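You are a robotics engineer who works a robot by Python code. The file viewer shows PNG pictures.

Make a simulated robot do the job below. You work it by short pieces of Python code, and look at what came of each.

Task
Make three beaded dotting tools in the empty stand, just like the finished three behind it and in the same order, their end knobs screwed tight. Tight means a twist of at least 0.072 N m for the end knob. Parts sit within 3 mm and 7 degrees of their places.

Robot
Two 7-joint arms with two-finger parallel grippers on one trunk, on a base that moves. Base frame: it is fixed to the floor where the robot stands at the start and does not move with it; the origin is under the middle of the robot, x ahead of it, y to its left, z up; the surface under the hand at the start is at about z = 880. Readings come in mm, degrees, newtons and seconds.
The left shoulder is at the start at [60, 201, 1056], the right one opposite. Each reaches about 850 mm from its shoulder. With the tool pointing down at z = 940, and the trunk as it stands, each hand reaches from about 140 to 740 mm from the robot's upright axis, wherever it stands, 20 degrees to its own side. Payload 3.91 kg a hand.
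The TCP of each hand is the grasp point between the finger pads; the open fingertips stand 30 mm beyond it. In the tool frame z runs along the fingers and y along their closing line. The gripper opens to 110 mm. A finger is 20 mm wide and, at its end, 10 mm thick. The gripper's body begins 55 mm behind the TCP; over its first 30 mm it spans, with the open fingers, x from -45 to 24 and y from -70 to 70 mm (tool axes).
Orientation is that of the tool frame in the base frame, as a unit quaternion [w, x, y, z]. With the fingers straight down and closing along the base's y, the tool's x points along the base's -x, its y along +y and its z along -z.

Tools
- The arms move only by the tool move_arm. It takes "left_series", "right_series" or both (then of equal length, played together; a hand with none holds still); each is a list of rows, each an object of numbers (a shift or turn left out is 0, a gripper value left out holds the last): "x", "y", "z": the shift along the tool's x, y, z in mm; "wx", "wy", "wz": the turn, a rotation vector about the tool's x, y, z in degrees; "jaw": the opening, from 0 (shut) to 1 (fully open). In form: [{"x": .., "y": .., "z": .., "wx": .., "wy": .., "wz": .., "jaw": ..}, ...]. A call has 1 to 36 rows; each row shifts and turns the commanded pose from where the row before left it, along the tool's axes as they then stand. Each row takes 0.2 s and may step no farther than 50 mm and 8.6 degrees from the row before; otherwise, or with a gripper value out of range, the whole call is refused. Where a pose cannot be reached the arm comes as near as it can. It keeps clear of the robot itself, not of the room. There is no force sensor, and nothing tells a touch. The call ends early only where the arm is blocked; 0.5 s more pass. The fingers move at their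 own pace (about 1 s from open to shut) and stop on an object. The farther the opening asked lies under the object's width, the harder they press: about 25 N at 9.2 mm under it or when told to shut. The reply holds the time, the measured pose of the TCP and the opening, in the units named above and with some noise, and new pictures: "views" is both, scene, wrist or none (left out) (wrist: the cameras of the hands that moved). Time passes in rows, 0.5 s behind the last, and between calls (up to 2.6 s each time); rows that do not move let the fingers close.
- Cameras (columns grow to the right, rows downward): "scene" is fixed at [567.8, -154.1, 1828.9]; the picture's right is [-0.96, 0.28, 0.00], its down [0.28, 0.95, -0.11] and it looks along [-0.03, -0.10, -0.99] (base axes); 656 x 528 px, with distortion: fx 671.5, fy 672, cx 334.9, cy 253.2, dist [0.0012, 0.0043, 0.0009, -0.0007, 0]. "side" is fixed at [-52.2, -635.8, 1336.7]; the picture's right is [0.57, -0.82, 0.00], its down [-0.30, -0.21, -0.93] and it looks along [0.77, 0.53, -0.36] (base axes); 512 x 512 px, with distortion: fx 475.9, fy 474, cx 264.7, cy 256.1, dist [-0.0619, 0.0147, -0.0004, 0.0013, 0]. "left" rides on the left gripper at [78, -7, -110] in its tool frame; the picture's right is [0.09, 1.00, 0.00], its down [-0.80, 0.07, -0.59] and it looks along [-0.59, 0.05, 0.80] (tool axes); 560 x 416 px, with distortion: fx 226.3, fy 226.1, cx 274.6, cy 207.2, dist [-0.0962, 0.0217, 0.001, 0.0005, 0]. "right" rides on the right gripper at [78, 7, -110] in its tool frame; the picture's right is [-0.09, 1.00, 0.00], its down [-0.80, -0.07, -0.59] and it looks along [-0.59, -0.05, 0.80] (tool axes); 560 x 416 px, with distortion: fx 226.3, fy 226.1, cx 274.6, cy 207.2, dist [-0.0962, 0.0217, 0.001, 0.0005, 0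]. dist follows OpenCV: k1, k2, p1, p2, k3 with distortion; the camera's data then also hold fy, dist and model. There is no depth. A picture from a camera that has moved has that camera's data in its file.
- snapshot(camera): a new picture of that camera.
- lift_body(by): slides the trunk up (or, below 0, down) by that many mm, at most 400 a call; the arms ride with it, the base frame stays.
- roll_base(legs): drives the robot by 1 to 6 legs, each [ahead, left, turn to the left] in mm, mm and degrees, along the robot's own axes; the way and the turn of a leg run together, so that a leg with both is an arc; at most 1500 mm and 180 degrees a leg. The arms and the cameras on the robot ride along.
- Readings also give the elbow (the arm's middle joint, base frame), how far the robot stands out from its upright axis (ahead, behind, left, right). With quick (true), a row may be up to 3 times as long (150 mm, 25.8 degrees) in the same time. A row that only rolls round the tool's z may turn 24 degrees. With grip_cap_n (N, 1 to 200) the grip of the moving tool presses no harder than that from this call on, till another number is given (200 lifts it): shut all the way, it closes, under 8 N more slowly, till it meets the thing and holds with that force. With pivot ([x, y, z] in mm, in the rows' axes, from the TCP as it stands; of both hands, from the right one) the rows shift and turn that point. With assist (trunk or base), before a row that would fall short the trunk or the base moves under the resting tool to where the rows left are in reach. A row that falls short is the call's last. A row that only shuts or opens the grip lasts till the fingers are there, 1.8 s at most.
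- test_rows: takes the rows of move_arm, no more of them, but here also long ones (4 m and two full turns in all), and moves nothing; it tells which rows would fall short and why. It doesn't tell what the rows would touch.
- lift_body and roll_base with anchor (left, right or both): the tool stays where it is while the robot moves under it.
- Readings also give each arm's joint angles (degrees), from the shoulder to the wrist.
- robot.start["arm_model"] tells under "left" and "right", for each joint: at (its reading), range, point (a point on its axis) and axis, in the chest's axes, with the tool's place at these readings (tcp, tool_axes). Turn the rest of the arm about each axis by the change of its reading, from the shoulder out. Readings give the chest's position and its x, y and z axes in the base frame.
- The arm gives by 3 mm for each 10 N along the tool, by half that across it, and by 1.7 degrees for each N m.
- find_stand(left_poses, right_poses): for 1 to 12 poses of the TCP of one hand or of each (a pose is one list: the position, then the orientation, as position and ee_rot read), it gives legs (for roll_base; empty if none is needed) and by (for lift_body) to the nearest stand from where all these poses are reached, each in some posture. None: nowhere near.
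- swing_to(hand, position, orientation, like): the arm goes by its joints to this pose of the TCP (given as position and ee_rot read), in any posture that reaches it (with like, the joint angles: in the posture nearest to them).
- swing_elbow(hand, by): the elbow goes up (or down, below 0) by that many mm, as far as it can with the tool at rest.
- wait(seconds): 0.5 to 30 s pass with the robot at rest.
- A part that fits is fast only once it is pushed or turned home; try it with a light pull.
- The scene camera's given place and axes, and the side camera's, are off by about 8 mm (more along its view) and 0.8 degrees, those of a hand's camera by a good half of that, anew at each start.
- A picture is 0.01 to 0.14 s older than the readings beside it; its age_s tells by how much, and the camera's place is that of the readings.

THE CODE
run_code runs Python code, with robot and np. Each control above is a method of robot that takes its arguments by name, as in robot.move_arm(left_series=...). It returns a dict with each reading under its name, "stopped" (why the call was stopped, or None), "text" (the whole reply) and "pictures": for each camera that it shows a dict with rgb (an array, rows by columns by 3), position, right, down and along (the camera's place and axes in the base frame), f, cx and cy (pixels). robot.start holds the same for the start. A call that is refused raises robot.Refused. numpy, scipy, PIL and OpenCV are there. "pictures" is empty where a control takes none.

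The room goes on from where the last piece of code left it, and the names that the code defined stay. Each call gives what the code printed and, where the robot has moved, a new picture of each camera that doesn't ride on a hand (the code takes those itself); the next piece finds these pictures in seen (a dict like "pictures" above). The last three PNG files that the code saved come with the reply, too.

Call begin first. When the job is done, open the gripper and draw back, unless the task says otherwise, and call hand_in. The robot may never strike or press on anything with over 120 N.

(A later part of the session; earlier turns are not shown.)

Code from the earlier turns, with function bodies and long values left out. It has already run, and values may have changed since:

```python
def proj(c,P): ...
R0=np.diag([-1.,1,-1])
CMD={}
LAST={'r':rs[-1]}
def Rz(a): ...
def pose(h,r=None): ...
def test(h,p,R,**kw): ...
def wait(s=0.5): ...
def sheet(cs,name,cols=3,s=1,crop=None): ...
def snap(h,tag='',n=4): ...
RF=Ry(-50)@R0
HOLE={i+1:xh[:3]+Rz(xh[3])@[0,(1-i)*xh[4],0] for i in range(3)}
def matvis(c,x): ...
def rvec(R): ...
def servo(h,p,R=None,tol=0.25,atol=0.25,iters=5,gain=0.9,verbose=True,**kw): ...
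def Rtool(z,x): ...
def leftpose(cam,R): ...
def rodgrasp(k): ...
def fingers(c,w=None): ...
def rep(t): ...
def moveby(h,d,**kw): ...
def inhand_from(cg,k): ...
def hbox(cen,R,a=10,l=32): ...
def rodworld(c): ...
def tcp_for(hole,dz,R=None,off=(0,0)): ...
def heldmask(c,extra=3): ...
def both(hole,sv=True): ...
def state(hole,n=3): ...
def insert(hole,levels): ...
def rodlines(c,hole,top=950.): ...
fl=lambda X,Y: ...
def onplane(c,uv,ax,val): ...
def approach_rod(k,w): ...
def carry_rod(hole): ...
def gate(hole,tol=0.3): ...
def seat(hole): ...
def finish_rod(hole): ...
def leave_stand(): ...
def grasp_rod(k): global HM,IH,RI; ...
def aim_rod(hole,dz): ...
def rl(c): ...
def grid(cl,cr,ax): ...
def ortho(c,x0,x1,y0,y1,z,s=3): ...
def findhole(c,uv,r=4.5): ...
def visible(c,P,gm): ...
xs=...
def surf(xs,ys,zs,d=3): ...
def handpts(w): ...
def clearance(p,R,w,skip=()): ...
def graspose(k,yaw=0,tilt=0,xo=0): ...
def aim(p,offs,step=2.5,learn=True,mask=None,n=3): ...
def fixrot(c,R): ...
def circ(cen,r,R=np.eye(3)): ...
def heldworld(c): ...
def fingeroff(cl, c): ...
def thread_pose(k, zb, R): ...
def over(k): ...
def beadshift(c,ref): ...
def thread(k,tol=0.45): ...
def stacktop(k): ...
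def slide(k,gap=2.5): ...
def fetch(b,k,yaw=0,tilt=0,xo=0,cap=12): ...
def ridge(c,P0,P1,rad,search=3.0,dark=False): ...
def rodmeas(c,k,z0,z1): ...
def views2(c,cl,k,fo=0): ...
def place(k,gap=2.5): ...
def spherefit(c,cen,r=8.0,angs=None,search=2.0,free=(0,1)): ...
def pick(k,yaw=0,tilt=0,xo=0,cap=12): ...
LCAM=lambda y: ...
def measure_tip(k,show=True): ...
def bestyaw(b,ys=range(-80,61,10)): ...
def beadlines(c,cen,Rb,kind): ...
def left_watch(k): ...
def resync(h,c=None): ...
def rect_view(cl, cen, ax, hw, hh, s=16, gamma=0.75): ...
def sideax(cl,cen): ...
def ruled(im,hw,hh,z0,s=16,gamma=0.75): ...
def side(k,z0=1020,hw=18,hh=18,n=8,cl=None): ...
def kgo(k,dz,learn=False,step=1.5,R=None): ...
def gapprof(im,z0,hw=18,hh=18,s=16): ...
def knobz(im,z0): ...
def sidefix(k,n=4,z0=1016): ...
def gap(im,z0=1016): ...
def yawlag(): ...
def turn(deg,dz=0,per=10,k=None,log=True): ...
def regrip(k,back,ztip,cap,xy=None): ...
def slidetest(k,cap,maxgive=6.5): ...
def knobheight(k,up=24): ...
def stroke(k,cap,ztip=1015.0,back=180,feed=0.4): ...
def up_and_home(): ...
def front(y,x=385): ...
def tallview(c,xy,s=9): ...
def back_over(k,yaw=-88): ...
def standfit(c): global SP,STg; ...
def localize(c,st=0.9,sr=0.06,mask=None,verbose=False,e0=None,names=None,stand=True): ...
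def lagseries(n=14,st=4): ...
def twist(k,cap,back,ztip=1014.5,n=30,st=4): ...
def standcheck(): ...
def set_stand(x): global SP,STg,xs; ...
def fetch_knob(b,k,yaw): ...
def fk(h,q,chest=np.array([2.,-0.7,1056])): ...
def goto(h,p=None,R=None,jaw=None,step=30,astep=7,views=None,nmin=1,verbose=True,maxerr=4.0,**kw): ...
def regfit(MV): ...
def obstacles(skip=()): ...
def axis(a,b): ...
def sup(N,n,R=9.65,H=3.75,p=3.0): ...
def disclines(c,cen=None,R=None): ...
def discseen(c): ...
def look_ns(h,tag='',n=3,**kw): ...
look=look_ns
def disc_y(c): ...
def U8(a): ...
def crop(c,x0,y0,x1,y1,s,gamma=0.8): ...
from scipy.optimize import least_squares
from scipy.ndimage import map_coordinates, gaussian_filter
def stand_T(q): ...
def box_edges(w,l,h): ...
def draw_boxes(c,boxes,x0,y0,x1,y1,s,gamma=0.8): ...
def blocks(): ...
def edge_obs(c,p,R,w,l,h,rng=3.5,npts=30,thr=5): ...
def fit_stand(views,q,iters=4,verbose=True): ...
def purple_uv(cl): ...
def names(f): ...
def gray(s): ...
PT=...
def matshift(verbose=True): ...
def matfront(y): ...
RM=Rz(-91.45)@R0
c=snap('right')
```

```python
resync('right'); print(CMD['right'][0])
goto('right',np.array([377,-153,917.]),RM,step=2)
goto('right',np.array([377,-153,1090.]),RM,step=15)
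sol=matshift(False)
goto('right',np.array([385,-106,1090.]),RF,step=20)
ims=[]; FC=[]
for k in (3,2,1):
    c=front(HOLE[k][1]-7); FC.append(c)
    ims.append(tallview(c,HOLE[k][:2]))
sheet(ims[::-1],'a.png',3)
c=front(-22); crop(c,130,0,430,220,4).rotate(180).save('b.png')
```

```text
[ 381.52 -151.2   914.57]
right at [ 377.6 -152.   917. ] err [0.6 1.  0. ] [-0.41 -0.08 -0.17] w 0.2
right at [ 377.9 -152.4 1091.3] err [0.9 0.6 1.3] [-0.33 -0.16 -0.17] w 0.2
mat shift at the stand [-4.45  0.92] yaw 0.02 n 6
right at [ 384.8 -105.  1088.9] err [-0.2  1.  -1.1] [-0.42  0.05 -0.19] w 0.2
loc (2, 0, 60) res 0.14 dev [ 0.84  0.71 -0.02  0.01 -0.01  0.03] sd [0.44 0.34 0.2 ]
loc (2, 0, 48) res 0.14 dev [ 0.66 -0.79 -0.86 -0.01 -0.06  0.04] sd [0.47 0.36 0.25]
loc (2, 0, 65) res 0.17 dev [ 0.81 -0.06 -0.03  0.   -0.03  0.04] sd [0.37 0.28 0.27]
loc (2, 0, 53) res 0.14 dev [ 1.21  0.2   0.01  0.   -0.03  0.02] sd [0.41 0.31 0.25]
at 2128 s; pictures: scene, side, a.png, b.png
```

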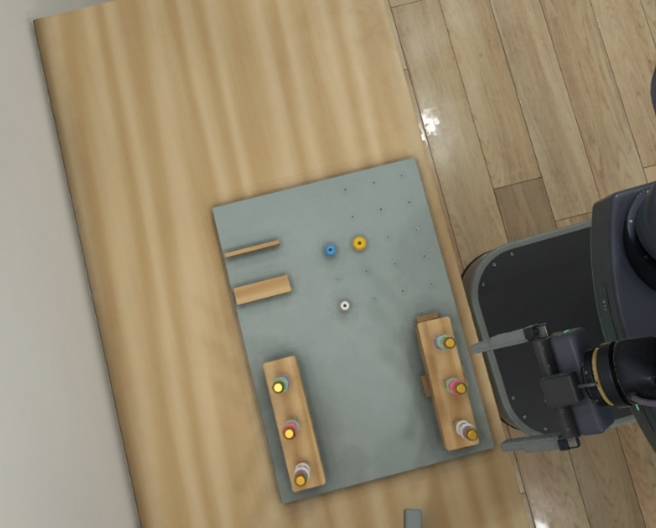

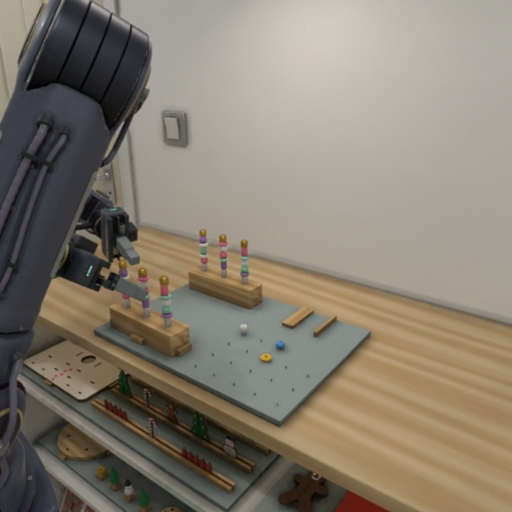

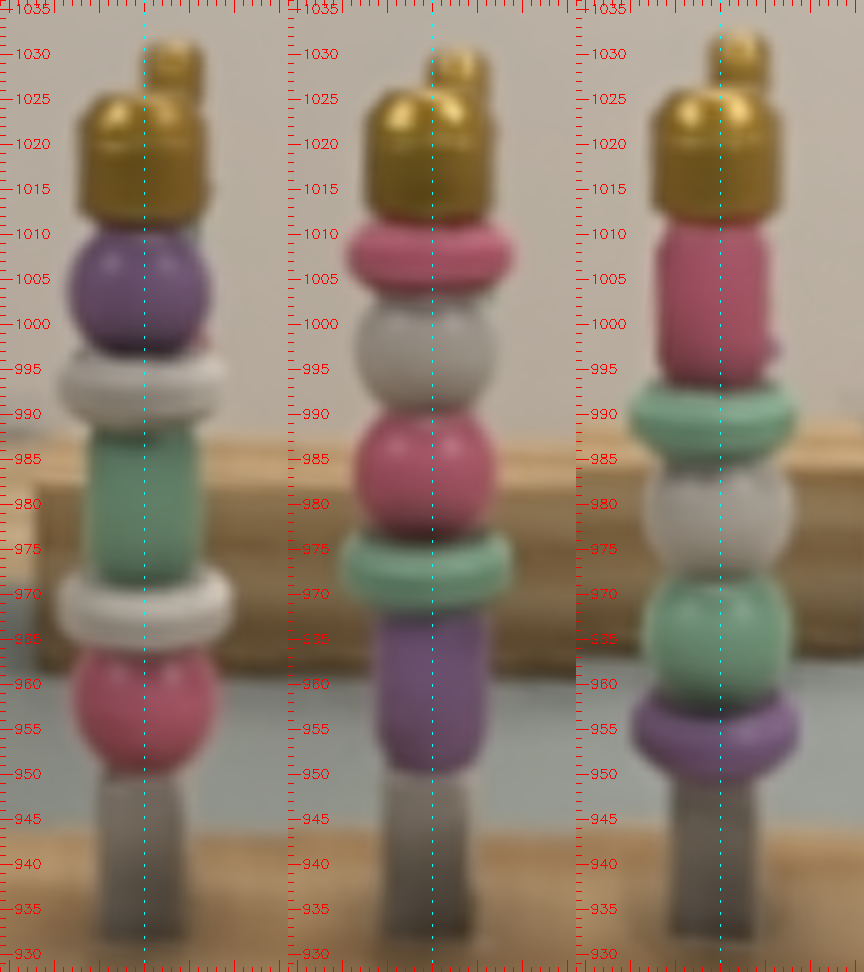

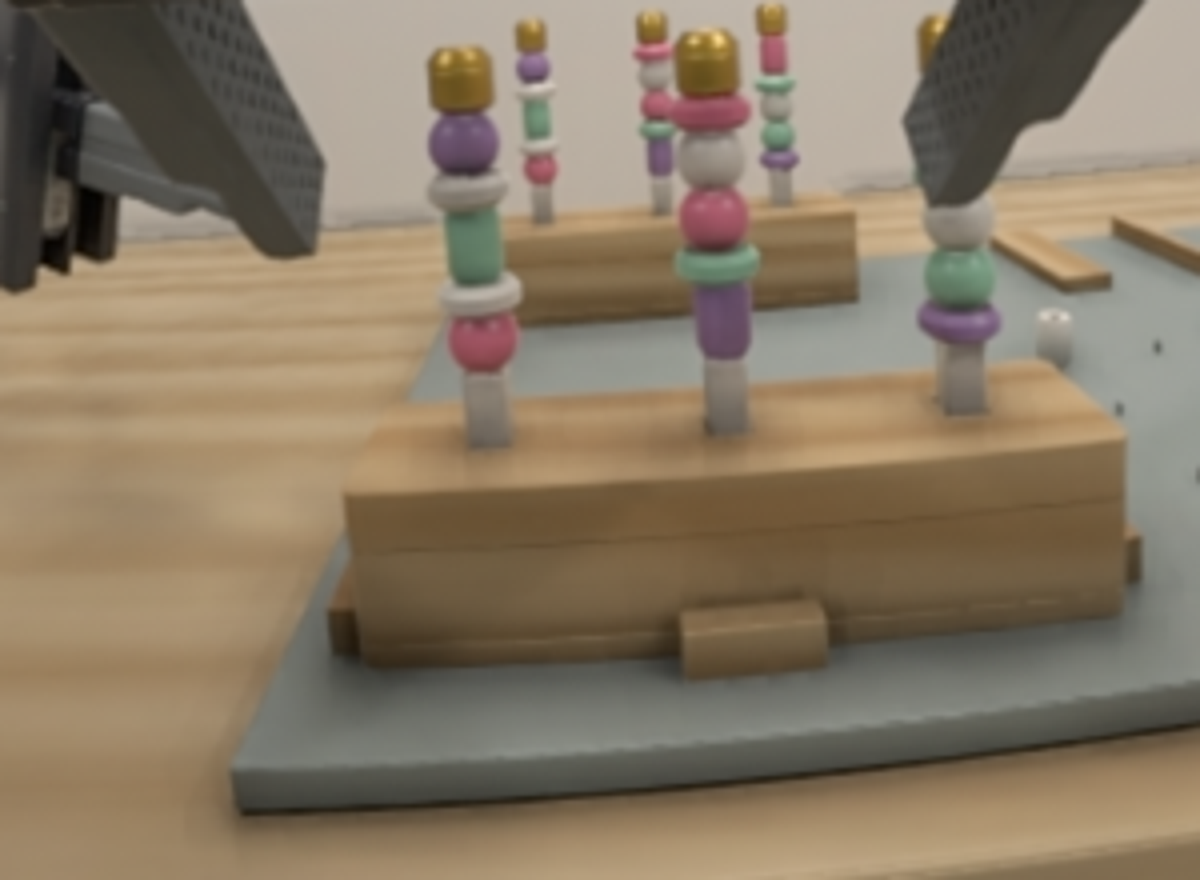

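```python
views=FC+[c]
rows=[]
for k in (1,2,3):
    A=[];Wd=[]
    for v in views:
        cam=np.array(v['position']); d=HOLE[k][:2]-cam[:2]; az=np.degrees(np.arctan2(d[1],d[0])); d/=np.linalg.norm(d); n=np.array([-d[1],d[0],0])
        ss=np.arange(-11,11.01,0.1); prof=[]
        for z in (936,937,938,939):
            uv=proj(v,np.r_[HOLE[k][:2],z]+ss[:,None]*n)
            img=v['rgb'].astype(float); f=(img[...,0]-img[...,2])/(img.sum(2)+1)
            prof.append(map_coordinates(f,[uv[:,1],uv[:,0]],order=3))
        f=np.mean(prof,0); mid=f[(abs(ss)<3)].mean(); L=f[ss<-8.5].mean(); Rr=f[ss>8.5].mean()
        if min(L,Rr)-mid<0.04: continue
        w=(np.clip((L-f)/(L-mid),0,1)[(ss<0)&(ss>-8.5)].sum()+np.clip((Rr-f)/(Rr-mid),0,1)[(ss>=0)&(ss<8.5)].sum())*0.1
        A.append(az); Wd.append(w)
    print(k,np.round(A,1),np.round(Wd,2)); rows.append((np.array(A),np.array(Wd)))
def res(p):
    out=[]
    for i,(A,Wd) in enumerate(rows):
        ph=np.radians(A-p[1+i]); out.append(p[0]*(abs(np.cos(ph))+abs(np.sin(ph)))-Wd)
    return np.concatenate(out)
s=least_squares(res,[9.5,-5,-5,-5]); print('side',s.x[0].round(2),'handle yaw vs stand',(s.x[1:]-xs[2]).round(1),'rms',np.sqrt(np.mean(s.fun**2)).round(2))
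```

```text
1 [28.  15.2  0.2  7.3] [12.31 11.54  9.66 10.46]
2 [ 15.    0.  -15.2  -8.2] [11.3   9.83  9.93  9.66]
3 [ -0.3 -15.6 -29.1 -23.1] [10.06  9.97 10.67 10.7 ]
side 8.82 handle yaw vs stand [-2.4 -2.1 -6.4] rms 0.25
at 2128 s; pictures: none, as the robot has not moved
```

```python
for y in (55,95,-75,-135,-165,-200):
    views.append(front(y))
def widths(k,views,zs=(936,937,938,939)):
    A=[];Wd=[]
    for v in views:
        cam=np.array(v['position']); d=HOLE[k][:2]-cam[:2]; az=np.degrees(np.arctan2(d[1],d[0])); d/=np.linalg.norm(d); n=np.array([-d[1],d[0],0])
        if abs(az)>40: continue
        ss=np.arange(-11,11.01,0.1); prof=[]
        img=v['rgb'].astype(float); F_=(img[...,0]-img[...,2])
        for z in zs:
            uv=proj(v,np.r_[HOLE[k][:2],z]+ss[:,None]*n)
            prof.append(map_coordinates(F_,[uv[:,1],uv[:,0]],order=3))
        f=np.mean(prof,0); g=np.gradient(f,ss); e=[]
        for sg in (-1,1):
            m=(sg*ss>2.5)&(sg*ss<8.5); gg=sg*g[m]; i=np.argmax(gg); w=np.clip(gg-0.4*gg[i],0,None)*(abs(ss[m]-ss[m][i])<1.6)
            e.append(((ss[m]*w).sum()/w.sum(),gg[i]))
        if min(e[0][1],e[1][1])<4: continue
        A.append(az); Wd.append(e[1][0]-e[0][0])
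    o=np.argsort(A); return np.array(A)[o],np.array(Wd)[o]
rows=[widths(k,views) for k in (1,2,3)]
for k,(A,Wd) in enumerate(rows): print(k+1,A.round(0),Wd.round(2))
s=least_squares(res,[9.5,-5,-5,-5],loss='soft_l1',f_scale=0.2); print('side',s.x[0].round(2),'handle yaw vs stand',(s.x[1:]-xs[2]).round(1),'rms',np.sqrt(np.mean(s.fun**2)).round(2))
```

```text
loc (2, 0, 57) res 0.12 dev [ 1.58 -1.07 -0.25  0.   -0.04  0.07] sd [0.48 0.26 0.37]
loc (2, 0, 26) res 0.24 dev [ 0.    0.23 -0.41  0.02 -0.02 -0.  ] sd [0.58 0.71 0.46]
loc (2, 0, 53) res 0.15 dev [-0.16  0.83 -0.87  0.02  0.01  0.02] sd [0.4  0.35 0.21]
loc (2, 0, 60) res 0.17 dev [ 0.23  0.68  0.4   0.01 -0.02  0.02] sd [0.44 0.32 0.19]
loc (2, 0, 54) res 0.15 dev [ 1.35  0.68  0.16 -0.01  0.    0.03] sd [0.53 0.32 0.24]
loc (2, 0, 54) res 0.19 dev [-0.18  0.93 -0.54  0.02  0.05  0.03] sd [0.49 0.28 0.3 ]
1 [-24. -14.   0.   7.  15.  21.  28.  34.  40.] [11.2  10.24 10.1  10.86 11.86 12.2  12.47 12.57 12.67]
2 [-36. -28. -15.  -8.   0.   6.  15.  22.  29.  36.] [12.12 11.58 10.26 10.17 10.23 10.81 11.79 12.34 12.41 12.53]
3 [-39. -29. -23. -16.  -9.  -0.   8.  16.  25.] [12.24 11.76 11.2  10.36  9.92 10.09 11.2  12.08 12.5 ]
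side 9.04 handle yaw vs stand [-3.3 -3.5 -3.8] rms 0.23
at 2148 s; pictures: scene, side
```

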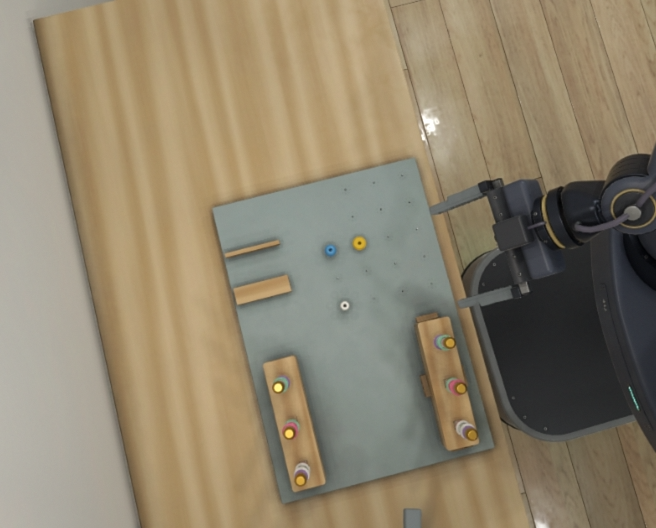

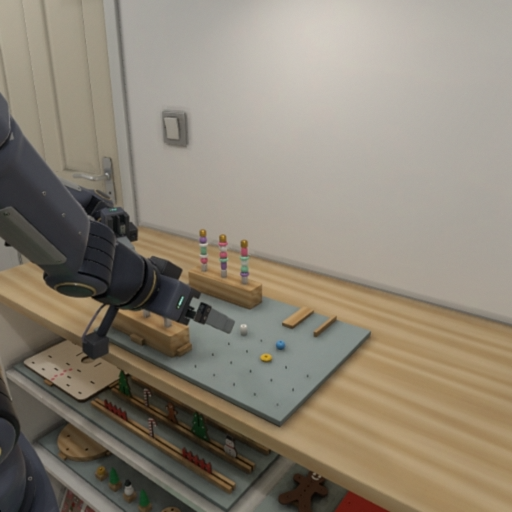

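```python
goto('right',np.array([385,-200,1120.]),RF,jaw=1,step=25,grip_cap_n=200)
goto('right',np.array([400,-330,1150.]),R0,step=25)
moveby('left',np.array([-20,80,130.]),step=25)
goto('left',jaw=1); wait(2)
print(LAST['r']['left_position'],LAST['r']['left_width'],LAST['r']['right_position'],LAST['r']['right_width'])
crop(snap('scene',n=6),200,140,510,515,3).save('a.png')
crop(snap('side',n=6),80,210,380,430,4).save('b.png')
```

```text
right at [ 385.6 -199.3 1120.5] err [0.6 0.7 0.5] [-0.1   0.1  -0.05] w 109.8
right at [ 400.2 -327.8 1149.9] err [ 0.2  2.2 -0.1] [0.   0.11 0.  ] w 109.8
left at [ 525.9  192.3 1117.1] err [2.15 1.5  2.55] [ 0.12 -0.15 -0.32] w 109.9
[525.9, 192.3, 1117.1] 109.9 [399.8, -327.4, 1149.9] 109.8
at 2156 s; pictures: scene, side, a.png, b.png
```

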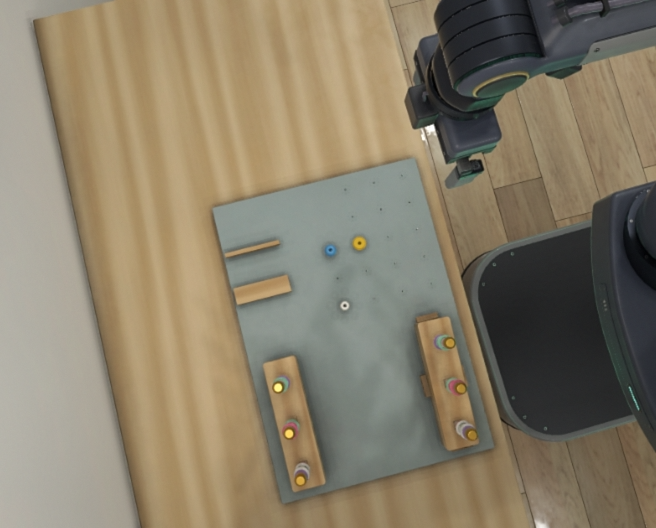

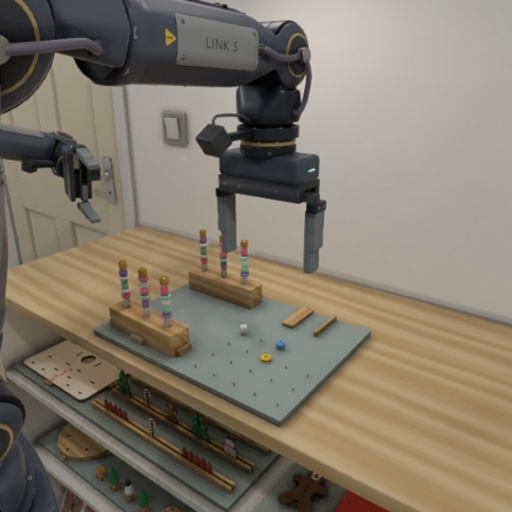

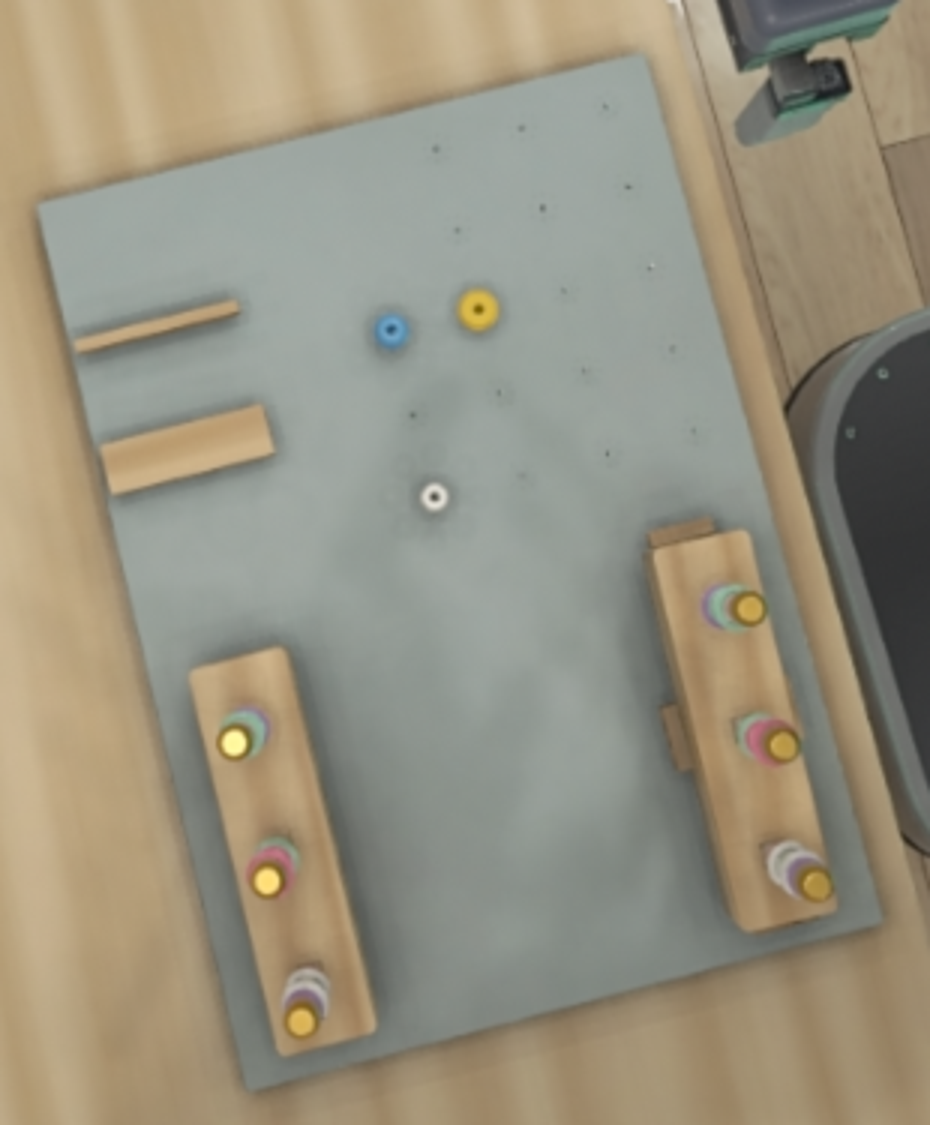

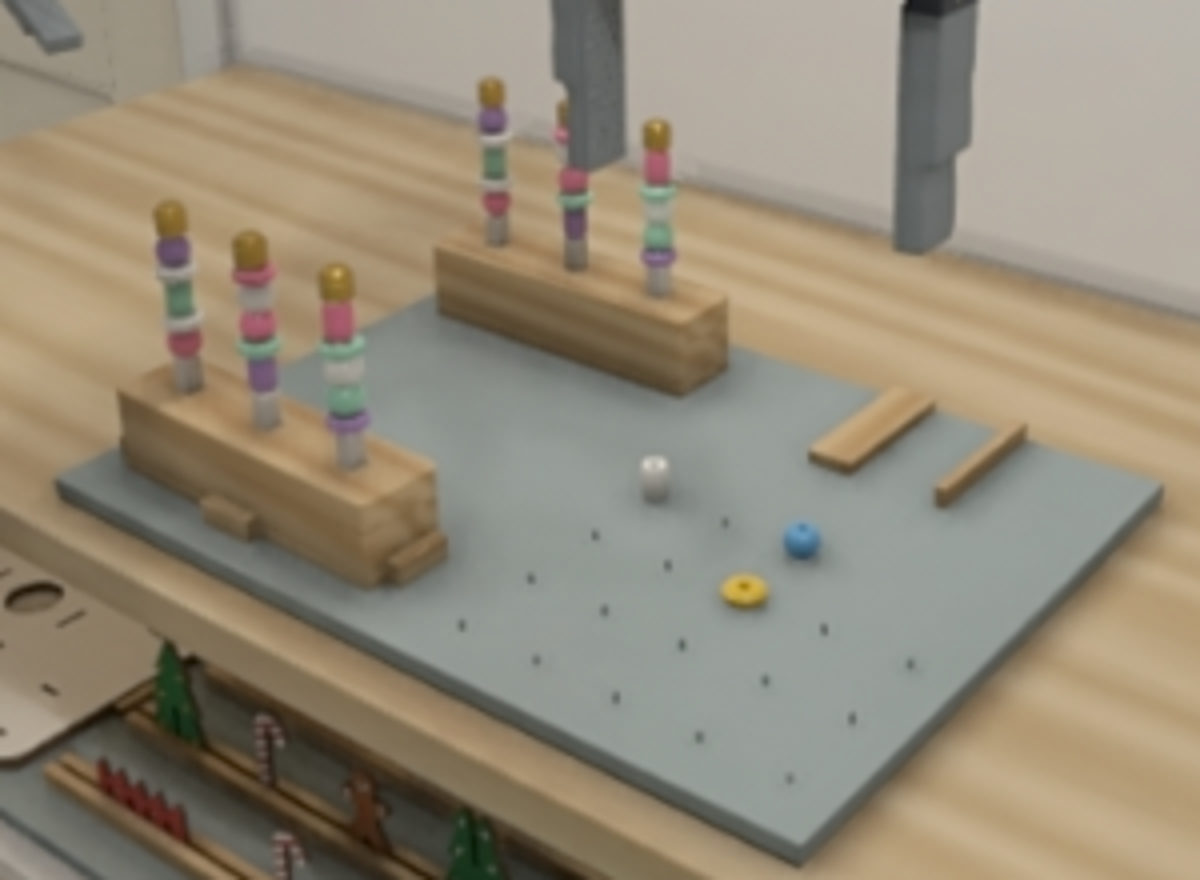

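Request:
hand_in()

```text
Handed in.
```

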